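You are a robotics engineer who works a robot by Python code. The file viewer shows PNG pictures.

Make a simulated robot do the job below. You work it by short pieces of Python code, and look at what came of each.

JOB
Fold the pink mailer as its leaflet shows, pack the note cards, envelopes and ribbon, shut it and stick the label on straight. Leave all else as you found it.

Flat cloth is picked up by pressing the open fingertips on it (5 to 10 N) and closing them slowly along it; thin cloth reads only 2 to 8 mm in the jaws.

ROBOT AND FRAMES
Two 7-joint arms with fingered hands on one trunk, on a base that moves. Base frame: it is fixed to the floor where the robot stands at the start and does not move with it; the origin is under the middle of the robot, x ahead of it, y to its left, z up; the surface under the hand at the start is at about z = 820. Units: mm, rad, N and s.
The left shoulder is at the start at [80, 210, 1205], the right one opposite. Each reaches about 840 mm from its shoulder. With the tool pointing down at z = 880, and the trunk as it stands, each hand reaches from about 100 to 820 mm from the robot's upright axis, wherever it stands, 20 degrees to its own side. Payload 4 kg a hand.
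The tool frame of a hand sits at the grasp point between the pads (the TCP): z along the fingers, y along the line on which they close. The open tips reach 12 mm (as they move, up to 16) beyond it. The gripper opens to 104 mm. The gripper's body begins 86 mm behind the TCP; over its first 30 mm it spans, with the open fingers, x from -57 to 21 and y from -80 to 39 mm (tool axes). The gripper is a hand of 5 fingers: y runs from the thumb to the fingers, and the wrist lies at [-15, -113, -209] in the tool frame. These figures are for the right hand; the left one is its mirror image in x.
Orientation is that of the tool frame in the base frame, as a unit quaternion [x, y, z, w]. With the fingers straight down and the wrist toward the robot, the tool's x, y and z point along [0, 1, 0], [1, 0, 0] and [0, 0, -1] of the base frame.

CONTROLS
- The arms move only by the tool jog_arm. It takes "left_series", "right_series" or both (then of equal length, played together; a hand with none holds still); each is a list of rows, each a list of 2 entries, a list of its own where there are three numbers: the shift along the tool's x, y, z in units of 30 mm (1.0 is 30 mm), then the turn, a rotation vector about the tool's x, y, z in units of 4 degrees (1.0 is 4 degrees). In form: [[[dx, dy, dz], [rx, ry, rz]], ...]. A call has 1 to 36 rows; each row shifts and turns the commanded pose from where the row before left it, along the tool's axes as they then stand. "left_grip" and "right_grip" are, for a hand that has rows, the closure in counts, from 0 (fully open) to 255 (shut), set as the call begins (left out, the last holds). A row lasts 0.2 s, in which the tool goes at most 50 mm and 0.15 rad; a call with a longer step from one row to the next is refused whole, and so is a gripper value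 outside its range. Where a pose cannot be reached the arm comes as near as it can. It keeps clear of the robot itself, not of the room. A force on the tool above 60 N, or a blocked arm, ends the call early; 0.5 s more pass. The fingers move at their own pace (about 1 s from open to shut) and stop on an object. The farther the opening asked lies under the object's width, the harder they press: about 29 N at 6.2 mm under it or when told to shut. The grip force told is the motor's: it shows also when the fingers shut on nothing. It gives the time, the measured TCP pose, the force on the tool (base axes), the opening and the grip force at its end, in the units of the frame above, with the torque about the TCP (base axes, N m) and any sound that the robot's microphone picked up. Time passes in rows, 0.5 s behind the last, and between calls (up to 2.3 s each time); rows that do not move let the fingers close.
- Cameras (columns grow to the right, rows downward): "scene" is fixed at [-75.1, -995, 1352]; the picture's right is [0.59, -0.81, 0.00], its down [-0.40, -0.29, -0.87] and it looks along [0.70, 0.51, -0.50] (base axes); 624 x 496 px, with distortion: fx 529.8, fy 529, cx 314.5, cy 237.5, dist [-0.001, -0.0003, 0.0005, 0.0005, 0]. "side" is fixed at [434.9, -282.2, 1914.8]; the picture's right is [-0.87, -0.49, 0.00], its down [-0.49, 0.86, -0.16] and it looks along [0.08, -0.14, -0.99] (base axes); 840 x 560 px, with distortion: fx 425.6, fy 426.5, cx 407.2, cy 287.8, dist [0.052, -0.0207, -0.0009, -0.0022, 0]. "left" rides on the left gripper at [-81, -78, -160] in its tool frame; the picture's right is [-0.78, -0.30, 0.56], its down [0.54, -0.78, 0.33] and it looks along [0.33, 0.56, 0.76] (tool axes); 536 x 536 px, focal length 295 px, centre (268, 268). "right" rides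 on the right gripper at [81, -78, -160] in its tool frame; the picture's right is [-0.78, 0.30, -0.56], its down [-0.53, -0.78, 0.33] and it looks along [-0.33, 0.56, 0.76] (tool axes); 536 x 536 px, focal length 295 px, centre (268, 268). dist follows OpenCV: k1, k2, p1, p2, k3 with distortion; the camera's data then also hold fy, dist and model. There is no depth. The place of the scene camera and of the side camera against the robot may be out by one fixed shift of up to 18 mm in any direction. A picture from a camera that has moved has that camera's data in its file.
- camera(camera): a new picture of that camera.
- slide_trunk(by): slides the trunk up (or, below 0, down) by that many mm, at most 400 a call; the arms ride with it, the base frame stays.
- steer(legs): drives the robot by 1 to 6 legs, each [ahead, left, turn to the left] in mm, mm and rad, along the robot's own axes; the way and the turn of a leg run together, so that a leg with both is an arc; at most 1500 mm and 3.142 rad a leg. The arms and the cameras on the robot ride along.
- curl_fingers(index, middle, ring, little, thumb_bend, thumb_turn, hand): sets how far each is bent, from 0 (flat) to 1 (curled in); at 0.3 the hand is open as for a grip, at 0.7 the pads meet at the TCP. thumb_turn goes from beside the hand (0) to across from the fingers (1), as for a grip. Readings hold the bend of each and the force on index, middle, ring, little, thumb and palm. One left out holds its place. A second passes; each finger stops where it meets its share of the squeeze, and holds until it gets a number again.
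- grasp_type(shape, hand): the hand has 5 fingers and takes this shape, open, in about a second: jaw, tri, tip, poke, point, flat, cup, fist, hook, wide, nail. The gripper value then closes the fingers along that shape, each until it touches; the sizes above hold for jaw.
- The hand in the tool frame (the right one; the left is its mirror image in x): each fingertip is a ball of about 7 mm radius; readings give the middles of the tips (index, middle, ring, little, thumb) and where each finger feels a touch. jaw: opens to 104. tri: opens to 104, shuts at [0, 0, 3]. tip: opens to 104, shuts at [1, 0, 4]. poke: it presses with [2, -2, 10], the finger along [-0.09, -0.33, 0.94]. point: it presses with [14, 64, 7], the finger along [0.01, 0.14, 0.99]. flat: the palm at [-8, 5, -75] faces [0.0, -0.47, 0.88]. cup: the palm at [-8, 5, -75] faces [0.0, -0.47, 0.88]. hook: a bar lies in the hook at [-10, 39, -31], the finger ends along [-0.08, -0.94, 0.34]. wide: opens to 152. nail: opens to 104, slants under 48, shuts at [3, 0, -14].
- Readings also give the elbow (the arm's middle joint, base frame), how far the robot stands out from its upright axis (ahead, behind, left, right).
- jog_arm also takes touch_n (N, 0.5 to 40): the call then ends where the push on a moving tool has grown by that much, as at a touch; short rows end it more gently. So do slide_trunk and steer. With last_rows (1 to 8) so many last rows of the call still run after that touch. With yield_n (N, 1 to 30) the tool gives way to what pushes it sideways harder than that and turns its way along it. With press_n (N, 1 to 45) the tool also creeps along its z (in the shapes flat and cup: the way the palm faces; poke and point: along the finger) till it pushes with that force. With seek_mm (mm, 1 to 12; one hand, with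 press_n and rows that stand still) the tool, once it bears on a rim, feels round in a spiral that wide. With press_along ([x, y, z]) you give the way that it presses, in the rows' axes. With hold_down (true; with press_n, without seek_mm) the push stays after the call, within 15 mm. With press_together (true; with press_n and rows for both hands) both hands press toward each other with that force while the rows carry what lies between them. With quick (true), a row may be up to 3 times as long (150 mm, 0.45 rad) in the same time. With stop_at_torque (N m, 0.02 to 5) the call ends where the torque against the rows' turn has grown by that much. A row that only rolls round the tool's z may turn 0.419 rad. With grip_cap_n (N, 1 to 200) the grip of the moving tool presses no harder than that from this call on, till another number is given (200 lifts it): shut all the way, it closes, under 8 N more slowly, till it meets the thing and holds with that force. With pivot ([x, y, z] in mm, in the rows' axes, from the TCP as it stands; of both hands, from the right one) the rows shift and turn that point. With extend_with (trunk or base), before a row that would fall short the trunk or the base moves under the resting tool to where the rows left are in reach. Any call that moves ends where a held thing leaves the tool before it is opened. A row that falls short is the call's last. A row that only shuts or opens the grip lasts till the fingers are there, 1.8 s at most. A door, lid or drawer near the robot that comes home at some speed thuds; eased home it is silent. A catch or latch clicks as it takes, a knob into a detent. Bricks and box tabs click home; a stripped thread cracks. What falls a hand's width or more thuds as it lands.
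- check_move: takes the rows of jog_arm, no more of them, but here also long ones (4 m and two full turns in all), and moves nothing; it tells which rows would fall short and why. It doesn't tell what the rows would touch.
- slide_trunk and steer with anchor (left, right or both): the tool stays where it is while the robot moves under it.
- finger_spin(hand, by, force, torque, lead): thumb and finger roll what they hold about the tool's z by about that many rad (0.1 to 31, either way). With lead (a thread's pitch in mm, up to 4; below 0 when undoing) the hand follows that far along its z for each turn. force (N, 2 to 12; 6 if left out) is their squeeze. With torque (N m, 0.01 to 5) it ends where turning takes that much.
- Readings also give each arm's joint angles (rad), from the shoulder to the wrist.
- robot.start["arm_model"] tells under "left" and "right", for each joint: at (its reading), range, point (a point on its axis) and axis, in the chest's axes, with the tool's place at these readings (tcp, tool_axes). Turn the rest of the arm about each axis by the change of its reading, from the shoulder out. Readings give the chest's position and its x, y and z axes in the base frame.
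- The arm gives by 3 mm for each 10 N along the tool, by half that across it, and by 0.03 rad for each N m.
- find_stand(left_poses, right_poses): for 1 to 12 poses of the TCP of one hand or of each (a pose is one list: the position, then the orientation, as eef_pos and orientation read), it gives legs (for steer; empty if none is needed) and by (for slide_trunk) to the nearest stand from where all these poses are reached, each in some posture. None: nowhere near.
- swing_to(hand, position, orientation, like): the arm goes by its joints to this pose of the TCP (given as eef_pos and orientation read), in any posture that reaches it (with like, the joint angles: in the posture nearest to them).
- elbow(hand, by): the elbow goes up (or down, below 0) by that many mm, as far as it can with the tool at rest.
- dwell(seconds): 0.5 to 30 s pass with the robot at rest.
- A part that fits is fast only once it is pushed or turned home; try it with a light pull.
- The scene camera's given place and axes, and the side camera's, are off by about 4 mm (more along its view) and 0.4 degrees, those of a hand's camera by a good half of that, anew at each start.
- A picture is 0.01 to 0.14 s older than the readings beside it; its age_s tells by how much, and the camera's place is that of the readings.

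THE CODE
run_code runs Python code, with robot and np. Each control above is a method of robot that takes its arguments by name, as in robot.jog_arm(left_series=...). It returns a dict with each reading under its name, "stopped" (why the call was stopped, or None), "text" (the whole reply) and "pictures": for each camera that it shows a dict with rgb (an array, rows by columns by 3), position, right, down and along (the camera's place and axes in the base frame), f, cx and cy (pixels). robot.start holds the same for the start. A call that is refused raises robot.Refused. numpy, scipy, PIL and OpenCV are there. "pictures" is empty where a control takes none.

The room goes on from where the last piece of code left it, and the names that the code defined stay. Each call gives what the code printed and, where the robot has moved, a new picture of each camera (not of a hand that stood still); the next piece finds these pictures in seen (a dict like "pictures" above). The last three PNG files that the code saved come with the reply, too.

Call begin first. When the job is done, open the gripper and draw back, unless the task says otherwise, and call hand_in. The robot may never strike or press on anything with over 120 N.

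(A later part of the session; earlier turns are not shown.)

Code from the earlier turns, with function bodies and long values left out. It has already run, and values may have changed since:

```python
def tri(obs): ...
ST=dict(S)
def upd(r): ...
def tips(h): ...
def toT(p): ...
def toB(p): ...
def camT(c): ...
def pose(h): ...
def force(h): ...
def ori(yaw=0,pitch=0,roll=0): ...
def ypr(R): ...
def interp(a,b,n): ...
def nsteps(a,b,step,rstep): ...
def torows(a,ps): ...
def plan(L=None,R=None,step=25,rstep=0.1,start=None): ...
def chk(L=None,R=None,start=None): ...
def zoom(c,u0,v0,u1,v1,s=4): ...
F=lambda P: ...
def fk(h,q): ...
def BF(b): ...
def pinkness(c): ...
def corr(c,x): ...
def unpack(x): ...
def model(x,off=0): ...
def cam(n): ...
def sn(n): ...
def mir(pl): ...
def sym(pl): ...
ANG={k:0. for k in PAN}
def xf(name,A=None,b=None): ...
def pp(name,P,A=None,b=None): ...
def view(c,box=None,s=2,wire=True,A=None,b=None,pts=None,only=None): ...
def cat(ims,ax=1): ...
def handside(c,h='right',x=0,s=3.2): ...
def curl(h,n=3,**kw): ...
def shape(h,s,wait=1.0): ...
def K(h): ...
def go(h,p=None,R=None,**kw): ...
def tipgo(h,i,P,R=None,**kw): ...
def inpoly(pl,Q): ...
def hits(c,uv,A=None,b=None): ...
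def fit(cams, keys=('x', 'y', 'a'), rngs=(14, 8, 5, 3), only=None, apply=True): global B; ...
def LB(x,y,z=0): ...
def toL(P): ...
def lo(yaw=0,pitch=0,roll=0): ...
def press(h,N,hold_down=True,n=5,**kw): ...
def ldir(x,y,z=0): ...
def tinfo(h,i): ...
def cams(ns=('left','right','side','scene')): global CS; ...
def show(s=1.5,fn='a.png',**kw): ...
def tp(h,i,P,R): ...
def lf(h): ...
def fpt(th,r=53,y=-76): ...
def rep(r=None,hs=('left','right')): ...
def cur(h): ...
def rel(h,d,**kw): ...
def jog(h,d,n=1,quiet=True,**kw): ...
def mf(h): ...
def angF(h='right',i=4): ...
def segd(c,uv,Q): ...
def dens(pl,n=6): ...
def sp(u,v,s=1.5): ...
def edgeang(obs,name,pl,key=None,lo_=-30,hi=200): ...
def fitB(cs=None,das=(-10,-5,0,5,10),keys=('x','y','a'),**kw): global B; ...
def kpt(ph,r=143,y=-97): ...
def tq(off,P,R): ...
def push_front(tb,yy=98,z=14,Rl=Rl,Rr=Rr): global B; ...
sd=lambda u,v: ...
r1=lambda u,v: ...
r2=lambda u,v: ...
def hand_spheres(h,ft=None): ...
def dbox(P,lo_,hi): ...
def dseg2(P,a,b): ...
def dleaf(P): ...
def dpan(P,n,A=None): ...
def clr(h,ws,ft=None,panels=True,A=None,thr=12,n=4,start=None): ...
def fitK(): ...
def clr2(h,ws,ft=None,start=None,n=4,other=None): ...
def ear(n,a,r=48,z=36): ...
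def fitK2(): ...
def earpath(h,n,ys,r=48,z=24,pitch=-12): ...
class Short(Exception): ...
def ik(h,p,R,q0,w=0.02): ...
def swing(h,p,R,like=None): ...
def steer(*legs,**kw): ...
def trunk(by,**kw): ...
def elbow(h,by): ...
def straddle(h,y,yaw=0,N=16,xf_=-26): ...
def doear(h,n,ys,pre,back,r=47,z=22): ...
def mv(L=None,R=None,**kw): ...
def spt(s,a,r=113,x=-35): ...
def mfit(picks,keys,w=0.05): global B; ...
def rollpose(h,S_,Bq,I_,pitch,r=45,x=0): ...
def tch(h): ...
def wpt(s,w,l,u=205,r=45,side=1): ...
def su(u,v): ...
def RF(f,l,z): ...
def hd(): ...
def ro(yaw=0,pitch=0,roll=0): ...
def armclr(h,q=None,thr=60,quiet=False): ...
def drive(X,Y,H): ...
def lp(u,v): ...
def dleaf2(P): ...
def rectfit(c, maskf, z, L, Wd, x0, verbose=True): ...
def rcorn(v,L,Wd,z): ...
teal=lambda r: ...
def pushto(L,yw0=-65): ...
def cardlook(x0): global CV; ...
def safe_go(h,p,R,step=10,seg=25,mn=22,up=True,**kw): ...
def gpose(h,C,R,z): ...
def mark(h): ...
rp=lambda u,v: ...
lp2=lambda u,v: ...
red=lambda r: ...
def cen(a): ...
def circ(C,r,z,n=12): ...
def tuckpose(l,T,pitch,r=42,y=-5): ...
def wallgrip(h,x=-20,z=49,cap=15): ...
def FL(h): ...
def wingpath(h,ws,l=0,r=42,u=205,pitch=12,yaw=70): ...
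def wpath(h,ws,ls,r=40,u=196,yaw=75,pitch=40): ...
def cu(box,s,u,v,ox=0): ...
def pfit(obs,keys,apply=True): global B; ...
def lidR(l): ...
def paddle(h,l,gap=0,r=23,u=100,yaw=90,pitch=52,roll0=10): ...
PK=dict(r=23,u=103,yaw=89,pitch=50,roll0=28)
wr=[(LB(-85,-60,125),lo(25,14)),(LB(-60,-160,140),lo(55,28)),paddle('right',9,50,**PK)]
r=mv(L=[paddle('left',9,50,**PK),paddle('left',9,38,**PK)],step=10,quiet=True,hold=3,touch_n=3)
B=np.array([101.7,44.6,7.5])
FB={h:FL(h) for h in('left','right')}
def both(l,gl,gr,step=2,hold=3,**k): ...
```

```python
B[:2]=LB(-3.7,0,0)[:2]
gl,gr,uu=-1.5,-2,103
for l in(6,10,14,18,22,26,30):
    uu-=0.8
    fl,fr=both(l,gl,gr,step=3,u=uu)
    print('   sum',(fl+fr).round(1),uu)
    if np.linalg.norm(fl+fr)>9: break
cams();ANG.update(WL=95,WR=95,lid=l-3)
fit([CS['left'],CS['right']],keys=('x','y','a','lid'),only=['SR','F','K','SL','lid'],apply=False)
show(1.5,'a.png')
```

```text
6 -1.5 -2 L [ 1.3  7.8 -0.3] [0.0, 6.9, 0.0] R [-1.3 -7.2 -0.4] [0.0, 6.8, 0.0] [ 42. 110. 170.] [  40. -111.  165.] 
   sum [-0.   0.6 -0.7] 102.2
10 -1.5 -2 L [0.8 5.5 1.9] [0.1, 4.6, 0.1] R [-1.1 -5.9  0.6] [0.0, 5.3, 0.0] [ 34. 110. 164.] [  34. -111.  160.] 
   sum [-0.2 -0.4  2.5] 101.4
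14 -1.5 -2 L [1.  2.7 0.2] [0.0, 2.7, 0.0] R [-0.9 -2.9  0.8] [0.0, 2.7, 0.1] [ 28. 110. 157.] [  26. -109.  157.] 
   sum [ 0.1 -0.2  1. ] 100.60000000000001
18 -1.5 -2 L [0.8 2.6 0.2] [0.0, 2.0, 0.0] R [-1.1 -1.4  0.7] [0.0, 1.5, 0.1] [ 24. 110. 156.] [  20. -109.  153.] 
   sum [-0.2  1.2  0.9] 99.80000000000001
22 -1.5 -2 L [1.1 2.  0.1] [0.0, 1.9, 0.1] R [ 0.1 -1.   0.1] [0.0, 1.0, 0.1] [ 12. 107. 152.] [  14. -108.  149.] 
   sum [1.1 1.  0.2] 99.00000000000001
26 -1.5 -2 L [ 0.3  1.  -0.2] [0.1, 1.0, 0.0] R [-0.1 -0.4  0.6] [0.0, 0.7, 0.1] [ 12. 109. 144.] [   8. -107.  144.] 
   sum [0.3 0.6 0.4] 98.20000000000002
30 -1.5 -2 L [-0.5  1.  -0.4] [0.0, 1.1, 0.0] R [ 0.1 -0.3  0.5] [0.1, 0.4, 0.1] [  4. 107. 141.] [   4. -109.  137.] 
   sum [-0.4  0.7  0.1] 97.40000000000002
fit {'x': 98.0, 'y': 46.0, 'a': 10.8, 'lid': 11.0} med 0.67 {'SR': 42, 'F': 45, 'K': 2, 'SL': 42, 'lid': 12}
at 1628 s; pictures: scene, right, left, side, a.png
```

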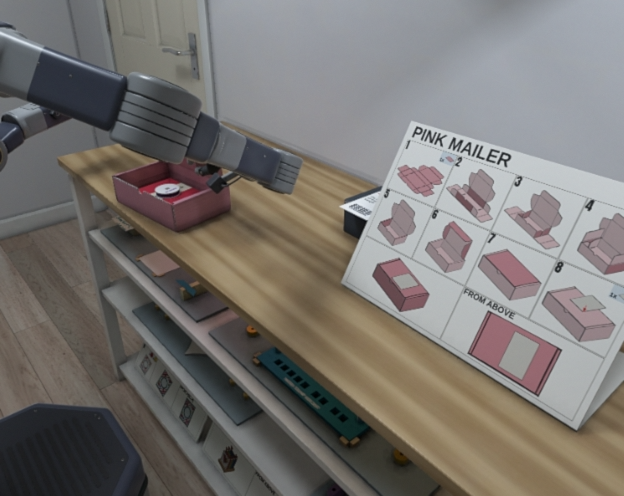

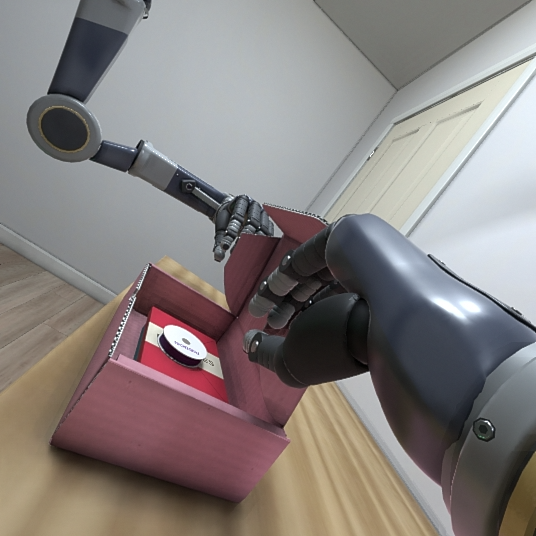

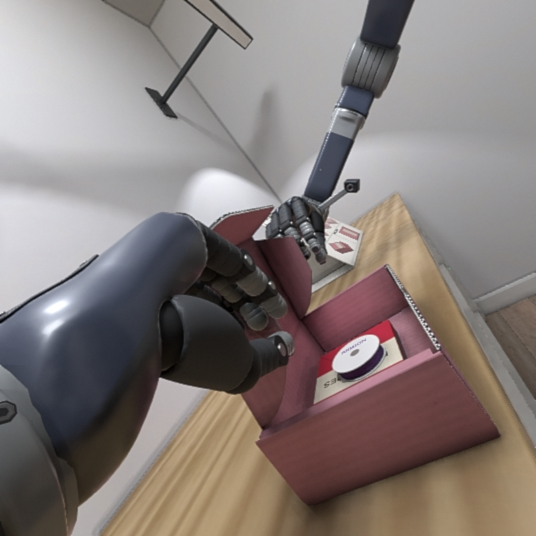

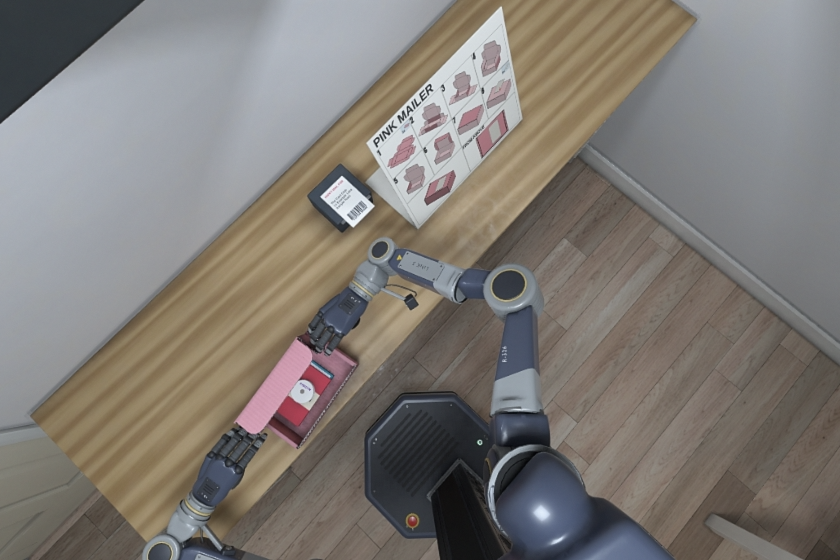

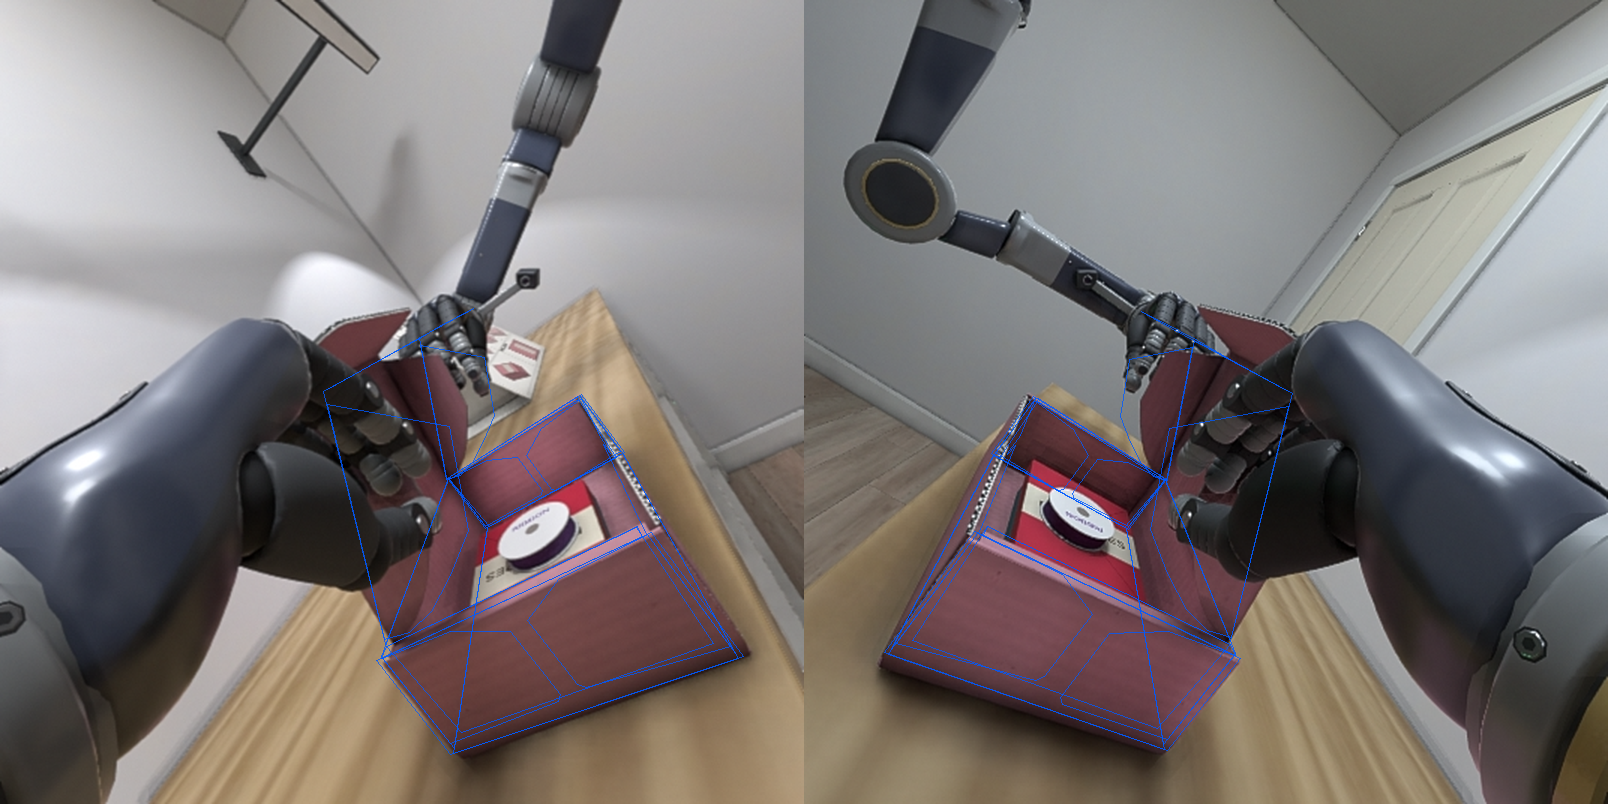

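```python
for g in(8,20,40):
    both(30,g,g,step=4,u=uu,hold=1)
mv(L=[paddle('left',20,55,**PK)],R=[paddle('right',20,55,**PK)],step=6,quiet=True,hold=3)
cams();ANG.update(WL=80,WR=80,lid=8)
fit([CS['left'],CS['right'],CS['side']],keys=('x','y','a','lid'),only=['SR','F','K','SL','lid'])
cat([view(CS['left'],(200,180,420,440),s=3.6,only=['WL','lid','BL','WR','T']),view(CS['right'],(116,180,336,440),s=3.6,only=['WR','lid','BR','WL','T'])]).save('a.png')
view(CS['side'],(210,310,380,470),s=6,only=['WR','lid','WL','T']).save('b.png')
```

```text
30 8 8 L [-0.5  1.  -0.4] [0.0, 0.3, 0.1] R [ 0.1 -0.3  0.5] [0.0, 0.1, 0.1] [  6. 116. 141.] [   2. -118.  136.] 
30 20 20 L [-0.5  1.  -0.4] [0.0, 0.0, 0.0] R [ 0.1 -0.3  0.5] [0.1, 0.0, 0.0] [  5. 129. 140.] [   3. -130.  137.] 
30 40 40 L [-0.5  1.  -0.4] [0.1, 0.1, 0.0] R [ 0.1 -0.3  0.5] [0.1, 0.0, 0.0] [  5. 150. 140.] [   2. -150.  137.] 
fit {'x': 98.1, 'y': 46.9, 'a': 7.7, 'lid': 9.0} med 0.84 {'SR': 54, 'F': 106, 'lid': 51, 'K': 1, 'SL': 64}
at 1634 s; pictures: scene, right, left, side, a.png, b.png
```

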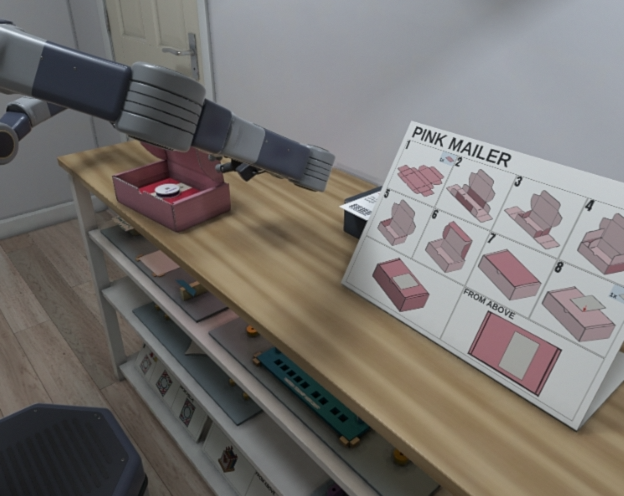

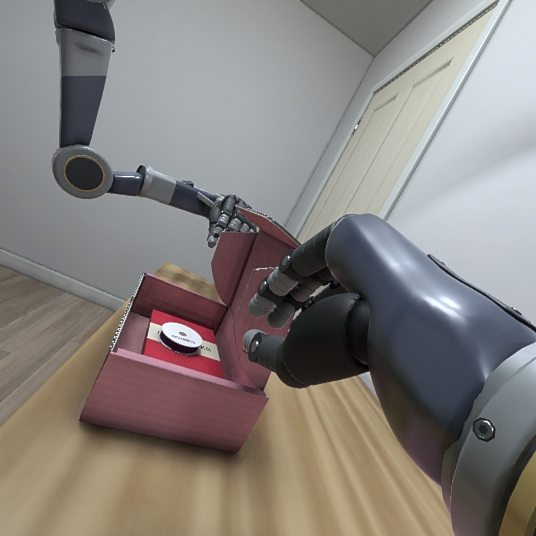

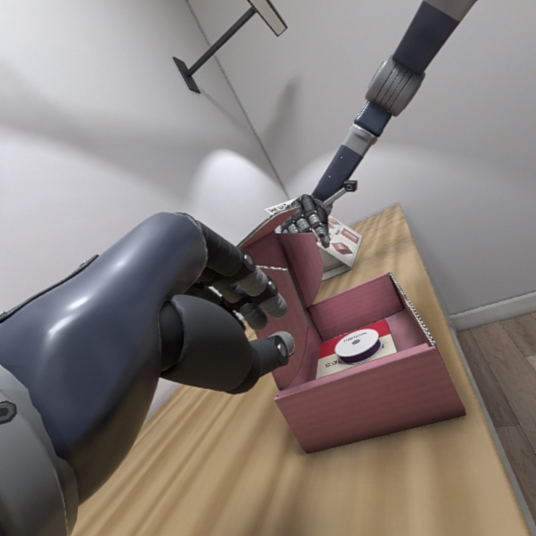

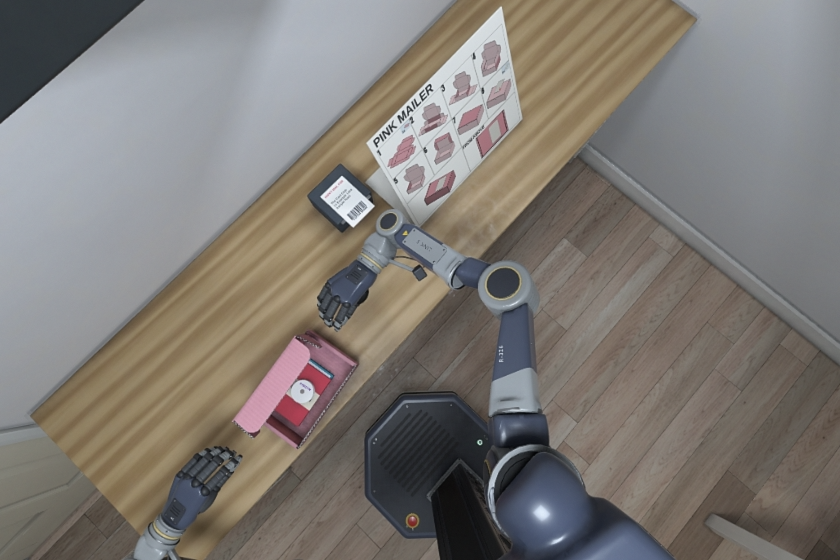

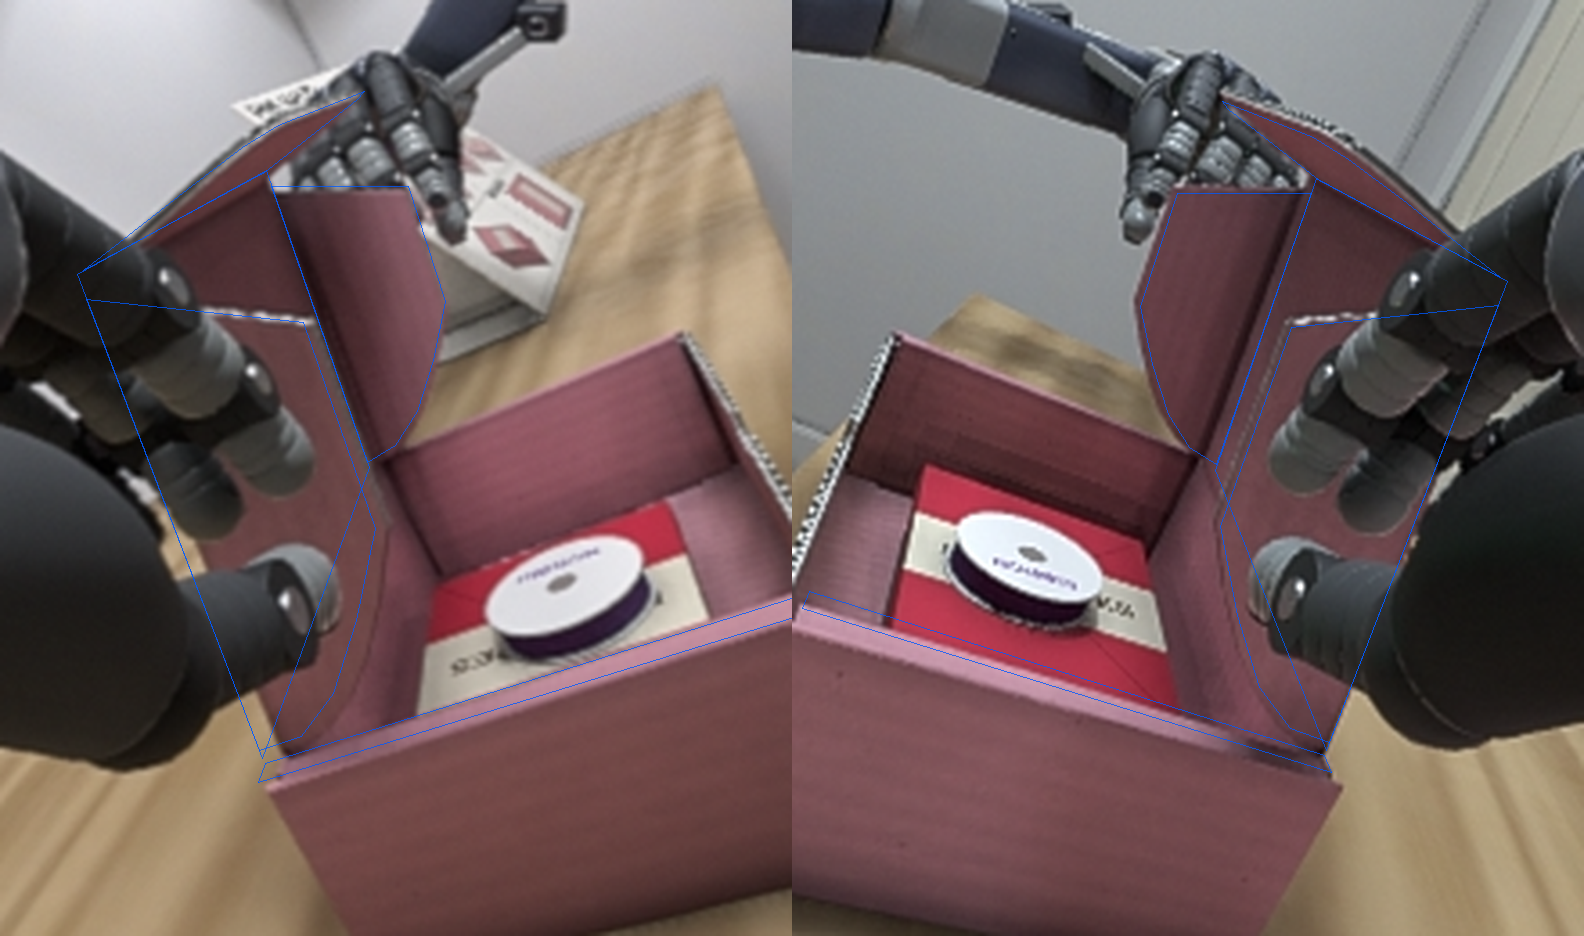

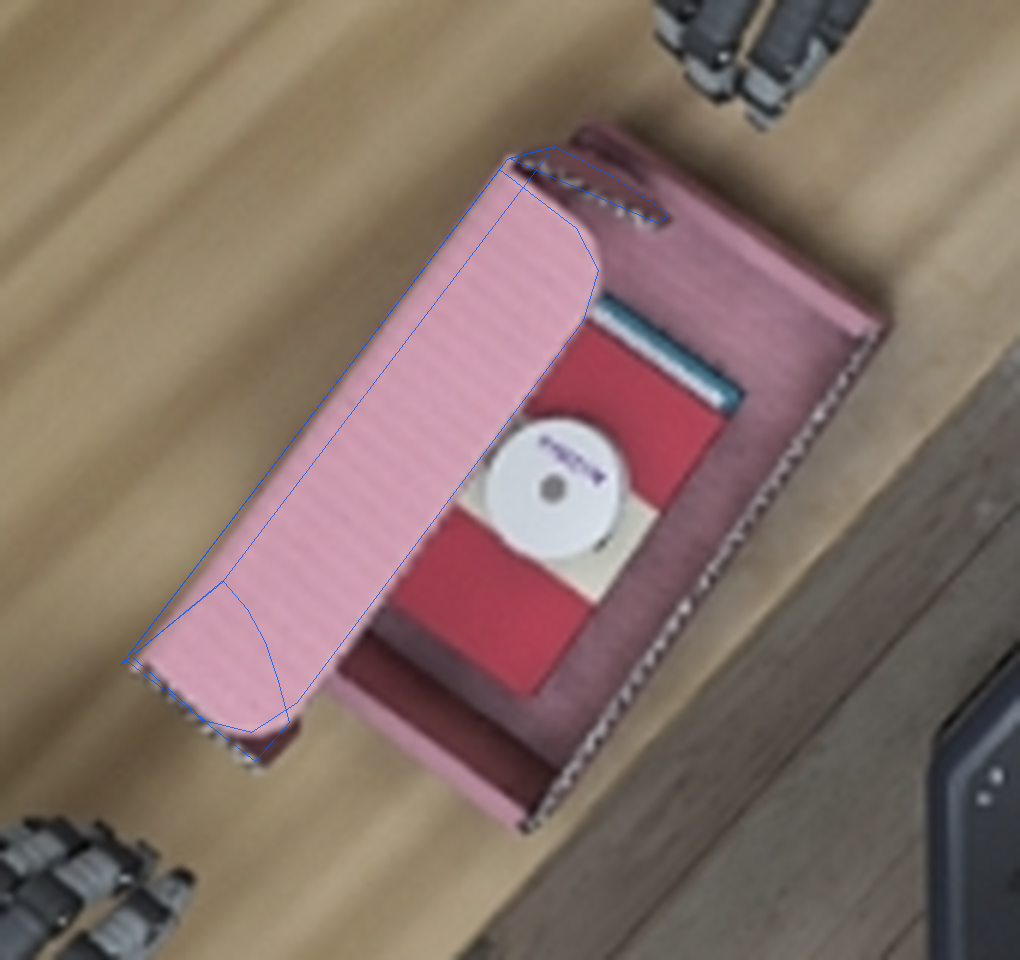

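```python
ANG.update(WL=82,WR=81,lid=8)
B=np.array([97.5,45.5,7.6])
mv(L=[paddle('left',15,85,**PK)],R=[paddle('right',15,70,**PK)],step=8,quiet=True,hold=1)
mv(L=[cur('left')],R=[cur('right')],hold=7,left_grip=118,right_grip=118,quiet=True)
FT={h:np.array(ST[h+'_fingertips']) for h in('left','right')};print(FT)
def vgrip(h,l,gap=0,up=0,yaw=89,pitch=50,roll0=42):
    sg=1 if h=='left' else -1;R_=lidR(l-roll0)@lo(-yaw*sg,pitch);ft=FT[h]
    V=(ft[0]+ft[1])/2;ey=LB(0,1,0)-LB(0,0,0)
    P_=pp('lid',[275.8+(4.35+up)*np.sin(np.radians(36)),0,-(4.35+up)*np.cos(np.radians(36))],{'lid':l})
    p=P_-R_@V;th=toL(p+R_@ft[4]);p=p+ey*(sg*(110.2+gap)-th[1])
    return p,R_
def inlid(P,l):
    Rm,t=xf('lid',{'lid':l});return (P-t)@Rm-[135.4,0,0]
for h in('left','right'):
    q=ST[h+'_joint angles']
    for l,g,up in((8,45,14),(8,0,0),(35,0,0),(64,0,0)):
        w=vgrip(h,l,g,up);q,e=ik(h,*w,q);print(h,l,toL(w[0]).round(0),q.round(2),round(e,2),armclr(h,q,quiet=True,thr=60),end='');clr(h,w,A={'lid':l,'WL':90,'WR':90},thr=15)
    print(inlid(w[0]+FT[h]@w[1].T,64).round(1).tolist())
    clr(h,[vgrip(h,8,60,16),vgrip(h,8,14,10)],start=cur(h),thr=20)
```

```text
{'left': array([[ -5.9,  34.8,   4. ],
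       [ 11.2,  35.3,   4. ],
       [ 26.6,  35.6,  -0.1],
       [ 42.3,  36.3, -12.6],
       [  0.8, -35.5,   2.7]]), 'right': array([[  6.3,  35.1,   3.4],
       [-11.1,  35. ,   4. ],
       [-28.3,  35.1,   1. ],
       [-42.6,  37.5, -13.1],
       [  0.7, -35.9,   4.2]])}
left 8 [ 50. 134. 198.] [ 0.44  0.61 -0.1   1.12  1.61 -1.8  -0.83] 0.0 {}  clr left {'lid': (11.2, 'f0', 0), 'T': (13.1, 'f0', 0)}
left 8 [ 39.  89. 189.] [ 0.36  0.54 -0.12  1.19  1.6  -1.7  -0.82] 0.0 {}  clr left {'lid': (0.2, 'f0', 0), 'T': (-1.7, 'f0', 0), 'WL': (0.0, 'th', 0)}
left 35 [-13.  89. 160.] [ 0.4   0.3  -0.11  1.47  1.58 -1.72 -1.26] 0.0 {}  clr left {'lid': (0.2, 'f0', 0), 'T': (-1.7, 'f0', 0), 'WL': (0.0, 'th', 0)}
left 64 [-49.  89. 107.] [ 0.43  0.07 -0.08  1.55  1.54 -1.74 -1.92] 0.0 {}  clr left {'lid': (0.2, 'f0', 0), 'T': (-1.7, 'f0', 0), 'FEL': (11.0, 'th', 0), 'SL': (6.7, 'th', 0), 'BL': (6.5, 'th', 0), 'IL': (7.3, 'th', 0), 'WL': (0.0, 'th', 0)}
[[148.5, 63.9, 3.0], [137.4, 63.9, -10.0], [129.2, 67.1, -23.3], [125.2, 76.5, -40.6], [105.2, 110.2, 34.1]]
  clr left {'lid': (6.4, 'f0', 1), 'T': (6.4, 'f0', 1), 'WL': (10.2, 'th', 1)}
right 8 [  50. -135.  198.] [ 0.53  1.33 -1.99  0.52  0.14  1.69  1.73] 0.0 {}  clr right {'lid': (12.1, 'f0', 0), 'T': (14.1, 'f0', 0)}
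right 8 [ 40. -90. 188.] [ 0.55  1.33 -2.    0.71  0.13  1.52  1.7 ] 0.0 {}  clr right {'lid': (0.5, 'f0', 0), 'T': (-1.2, 'f0', 0), 'WR': (0.0, 'th', 0)}
right 35 [-13. -90. 160.] [ 0.81  1.28 -1.97  1.08 -0.03  1.34  1.21] 0.0 {}  clr right {'lid': (0.5, 'f0', 0), 'T': (-1.2, 'f0', 0), 'WR': (0.0, 'th', 0)}
right 64 [-48. -90. 107.] [ 0.99  1.11 -1.97  1.2  -0.23  1.29  0.67] 0.0 {}  clr right {'lid': (0.5, 'f0', 0), 'T': (-1.2, 'f0', 0), 'FER': (9.3, 'th', 0), 'SR': (4.9, 'th', 0), 'BR': (4.7, 'th', 0), 'IR': (5.6, 'th', 0), 'WR': (0.0, 'th', 0)}
[[149.0, -65.1, 2.8], [137.0, -65.0, -9.8], [127.0, -67.5, -23.9], [125.6, -77.0, -41.7], [104.9, -110.2, 36.0]]
  clr right {'lid': (6.9, 'f0', 1), 'T': (6.9, 'f0', 1), 'WR': (9.4, 'th', 1)}
at 1638 s; pictures: scene, right, left, side
```

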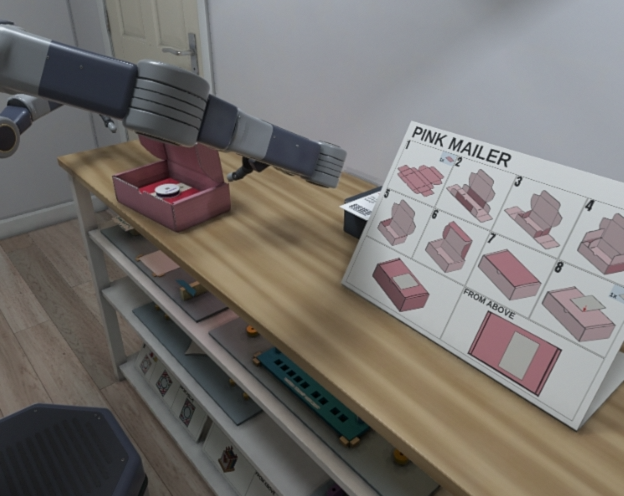

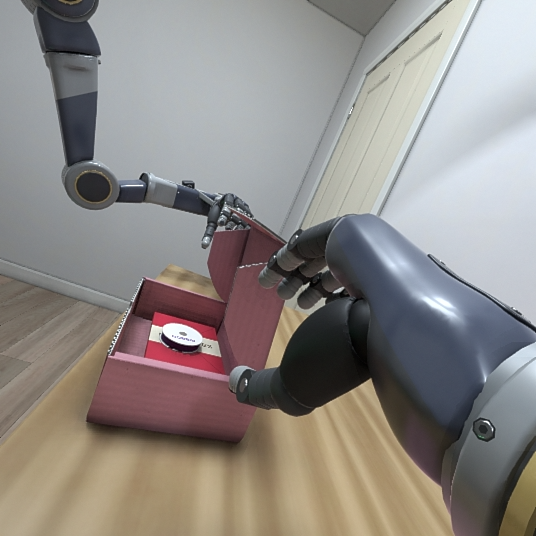

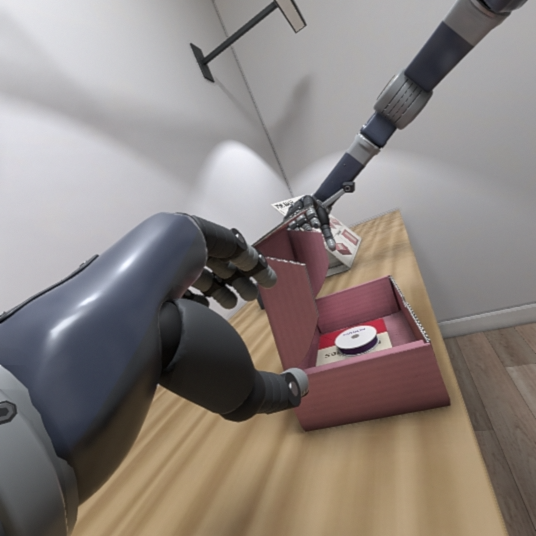

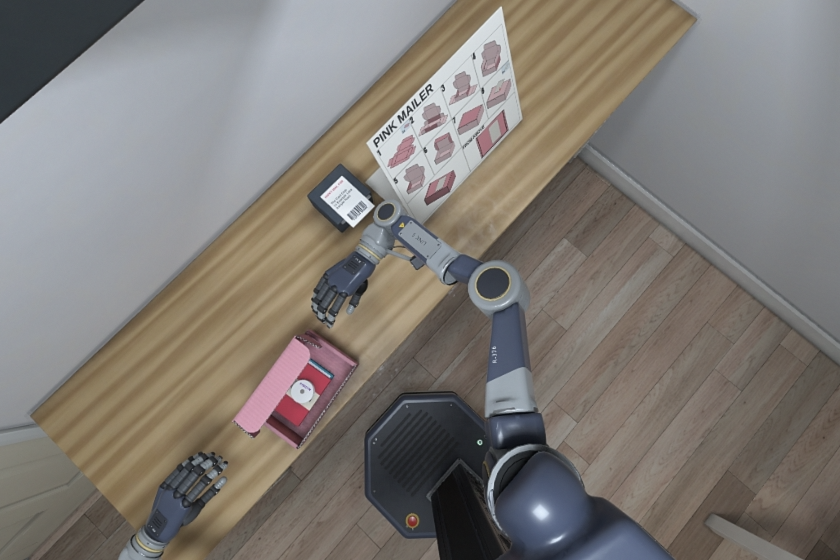

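```python
print(armclr('right',ST['right_joint angles'],quiet=True,thr=90))
r=mv(L=[vgrip('left',8,60,20),vgrip('left',8,14,11)],R=[vgrip('right',8,55,20),vgrip('right',8,14,11)],step=6,quiet=True,hold=4,touch_n=2.5);rep(r)
FB={h:FL(h) for h in('left','right')};print(FB)
cams()
fit([CS['left'],CS['right']],keys=('x','y','a','lid'),only=['SR','F','K','SL','lid'],apply=False)
cat([view(CS['left'],(180,180,420,440),s=3.3,only=['WL','lid','BL','WR','T']),view(CS['right'],(116,180,356,440),s=3.3,only=['WR','lid','BR','WL','T'])]).save('a.png')
```

```text
{'leaf': (48, 'wrist')}
  left p [132.1 154.4 199.6] ypr [-48.6  39.3 -45.7] F [-0.4 -0.3  0.6] w 55.8 ff [0.0, 0.0, 0.0, 0.0, 0.0, 0.1]
  right p [160.6 -51.9 195. ] ypr [63.2 39.1 46.2] F [-0.3  0.4  0.9] w 54.8 ff [0.0, 0.0, 0.1, 0.0, 0.1, 0.0]
{'left': array([ 0.09, -0.11,  0.2 ]), 'right': array([ 0.22,  0.17, -0.5 ])}
fit {'x': 95.0, 'y': 42.7, 'a': 9.4, 'lid': 7.6} med 0.83 {'SR': 28, 'F': 62, 'K': 3, 'SL': 30, 'lid': 103}
at 1644 s; pictures: scene, right, left, side, a.png
```

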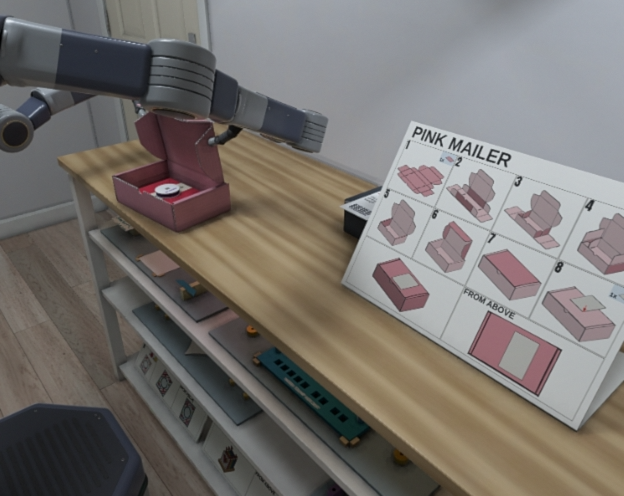

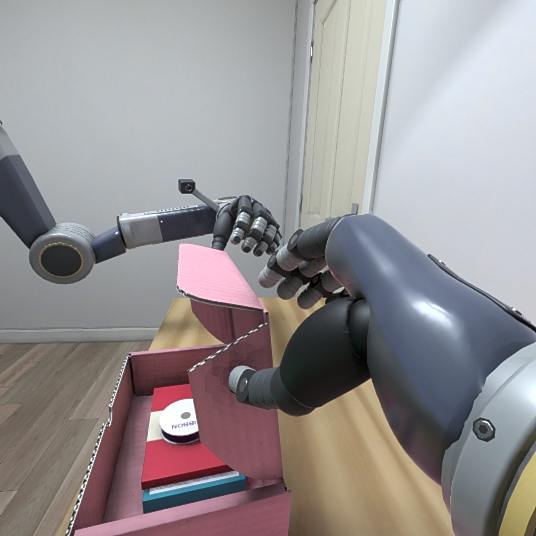

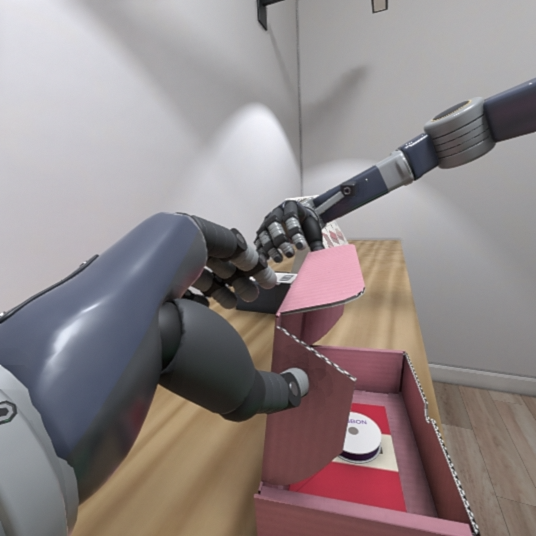

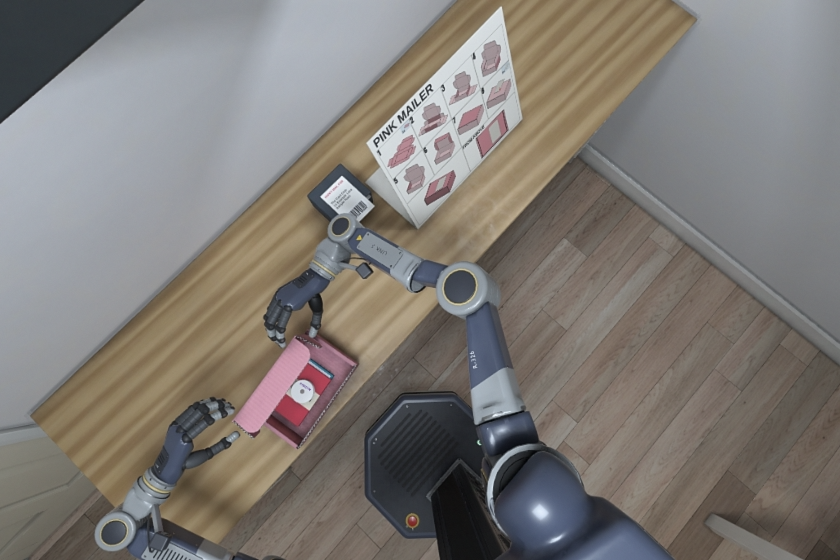

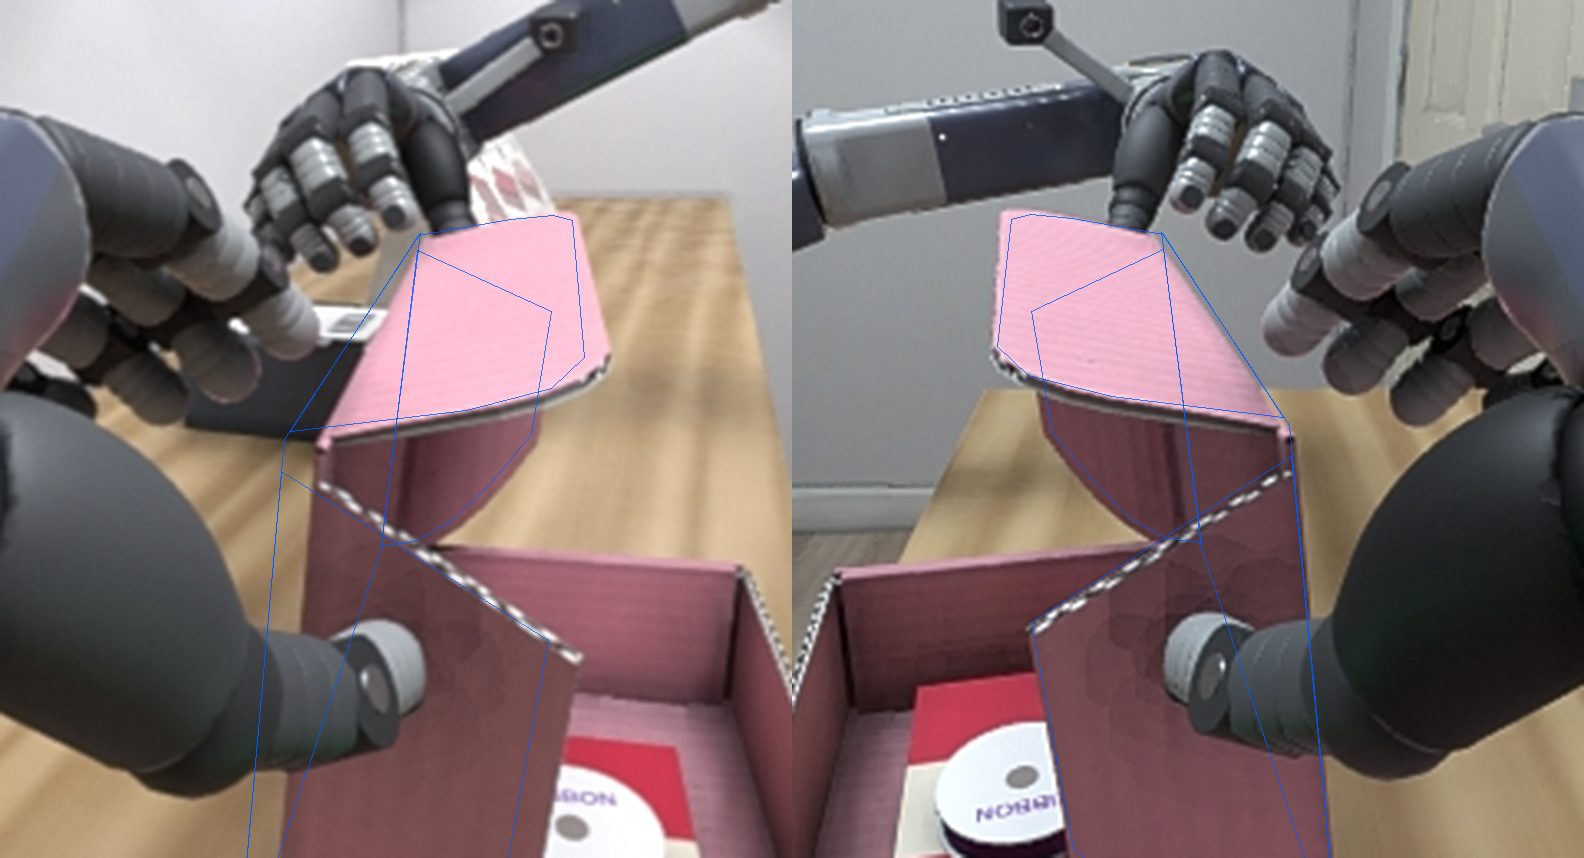

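```python
B=np.array([96,44.3,9.0])
def vb(l,gl,gr,up=0,step=3,hold=3,**k):
    r=mv(L=[vgrip('left',l,gl,up,**k)],R=[vgrip('right',l,gr,up,**k)],step=step,rstep=0.03,quiet=True,hold=hold,keep=True)
    fl,fr=FL('left')-FB['left'],FL('right')-FB['right'];f=lambda h:[ST[h+'_finger forces'][i] for i in(0,1,4)]
    print(l,round(gl,1),round(gr,1),round(up,1),'L',fl.round(1),f('left'),'R',fr.round(1),f('right'),'thumbs',toL(tips('left')[4]).round(0),toL(tips('right')[4]).round(0),r['stopped'] or '')
    return fl,fr
for g in(8,4,1,-1.5): vb(8,g,g,6)
for up in(3,0,-2): vb(8,-1.5,-1.5,up)
for l in(12,16,20):
    fl,fr=vb(l,-1.5,-1.5,-2)
    if np.linalg.norm(fl+fr)>10: break
cams();ANG.update(WL=92,WR=92,lid=l)
cat([view(CS['left'],(180,180,500,536),s=2.5,only=['WL','lid','BL','WR','T','SL']),view(CS['right'],(36,180,356,536),s=2.5,only=['WR','lid','BR','WL','T','SR'])]).save('a.png')
```

```text
8 8 8 6 L [-0.3  0.3 -0.2] [0.1, 0.0, 0.0] R [-0.3 -0.1  0.7] [0.1, 0.0, 0.0] thumbs [ 31. 118. 170.] [  27. -119.  166.] 
8 4 4 6 L [0.1 0.5 0. ] [0.1, 0.0, 0.4] R [-0.6 -0.4  0.3] [0.0, 0.0, 0.7] thumbs [ 30. 114. 170.] [  26. -115.  166.] 
8 1 1 6 L [ 0.   0.8 -0.2] [0.0, 0.0, 0.3] R [-0.2 -1.3  0.2] [0.0, 0.0, 1.0] thumbs [ 29. 113. 172.] [  28. -113.  167.] 
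8 -1.5 -1.5 6 L [ 0.8  1.  -0.2] [0.0, 0.0, 0.8] R [-0.4 -1.3 -0.1] [0.1, 0.0, 1.3] thumbs [ 29. 109. 170.] [  27. -110.  166.] 
8 -1.5 -1.5 3 L [0.3 1.2 0.4] [0.1, 0.0, 1.2] R [-0.4 -1.6  1. ] [0.0, 0.0, 1.4] thumbs [ 27. 107. 169.] [  27. -110.  165.] 
8 -1.5 -1.5 0 L [0.1 0.9 0. ] [0.1, 0.1, 0.8] R [-0.2 -1.1  0.9] [0.1, 0.0, 0.9] thumbs [ 24. 108. 166.] [  23. -110.  163.] 
8 -1.5 -1.5 -2 L [ 0.1  0.7 -0.1] [0.0, 0.1, 0.7] R [ 0.1 -1.3  1.5] [2.8, 0.0, 1.8] thumbs [ 23. 110. 164.] [  24. -108.  163.] 
12 -1.5 -1.5 -2 L [0.  1.4 0.3] [0.0, 0.0, 1.2] R [ 0.1 -0.9  2.4] [1.6, 0.0, 1.1] thumbs [ 17. 110. 161.] [  16. -110.  159.] 
16 -1.5 -1.5 -2 L [ 0.1  0.8 -0.2] [0.0, 0.1, 0.6] R [ 0.5 -1.6  2.2] [1.9, 0.0, 1.4] thumbs [ 11. 110. 157.] [  10. -108.  155.] 
20 -1.5 -1.5 -2 L [0.1 1.3 0. ] [0.1, 0.0, 1.0] R [ 0.3 -1.2  2.5] [1.7, 0.0, 1.2] thumbs [  6. 109. 152.] [   4. -109.  151.]
at 1656 s; pictures: scene, right, left, side, a.png
```

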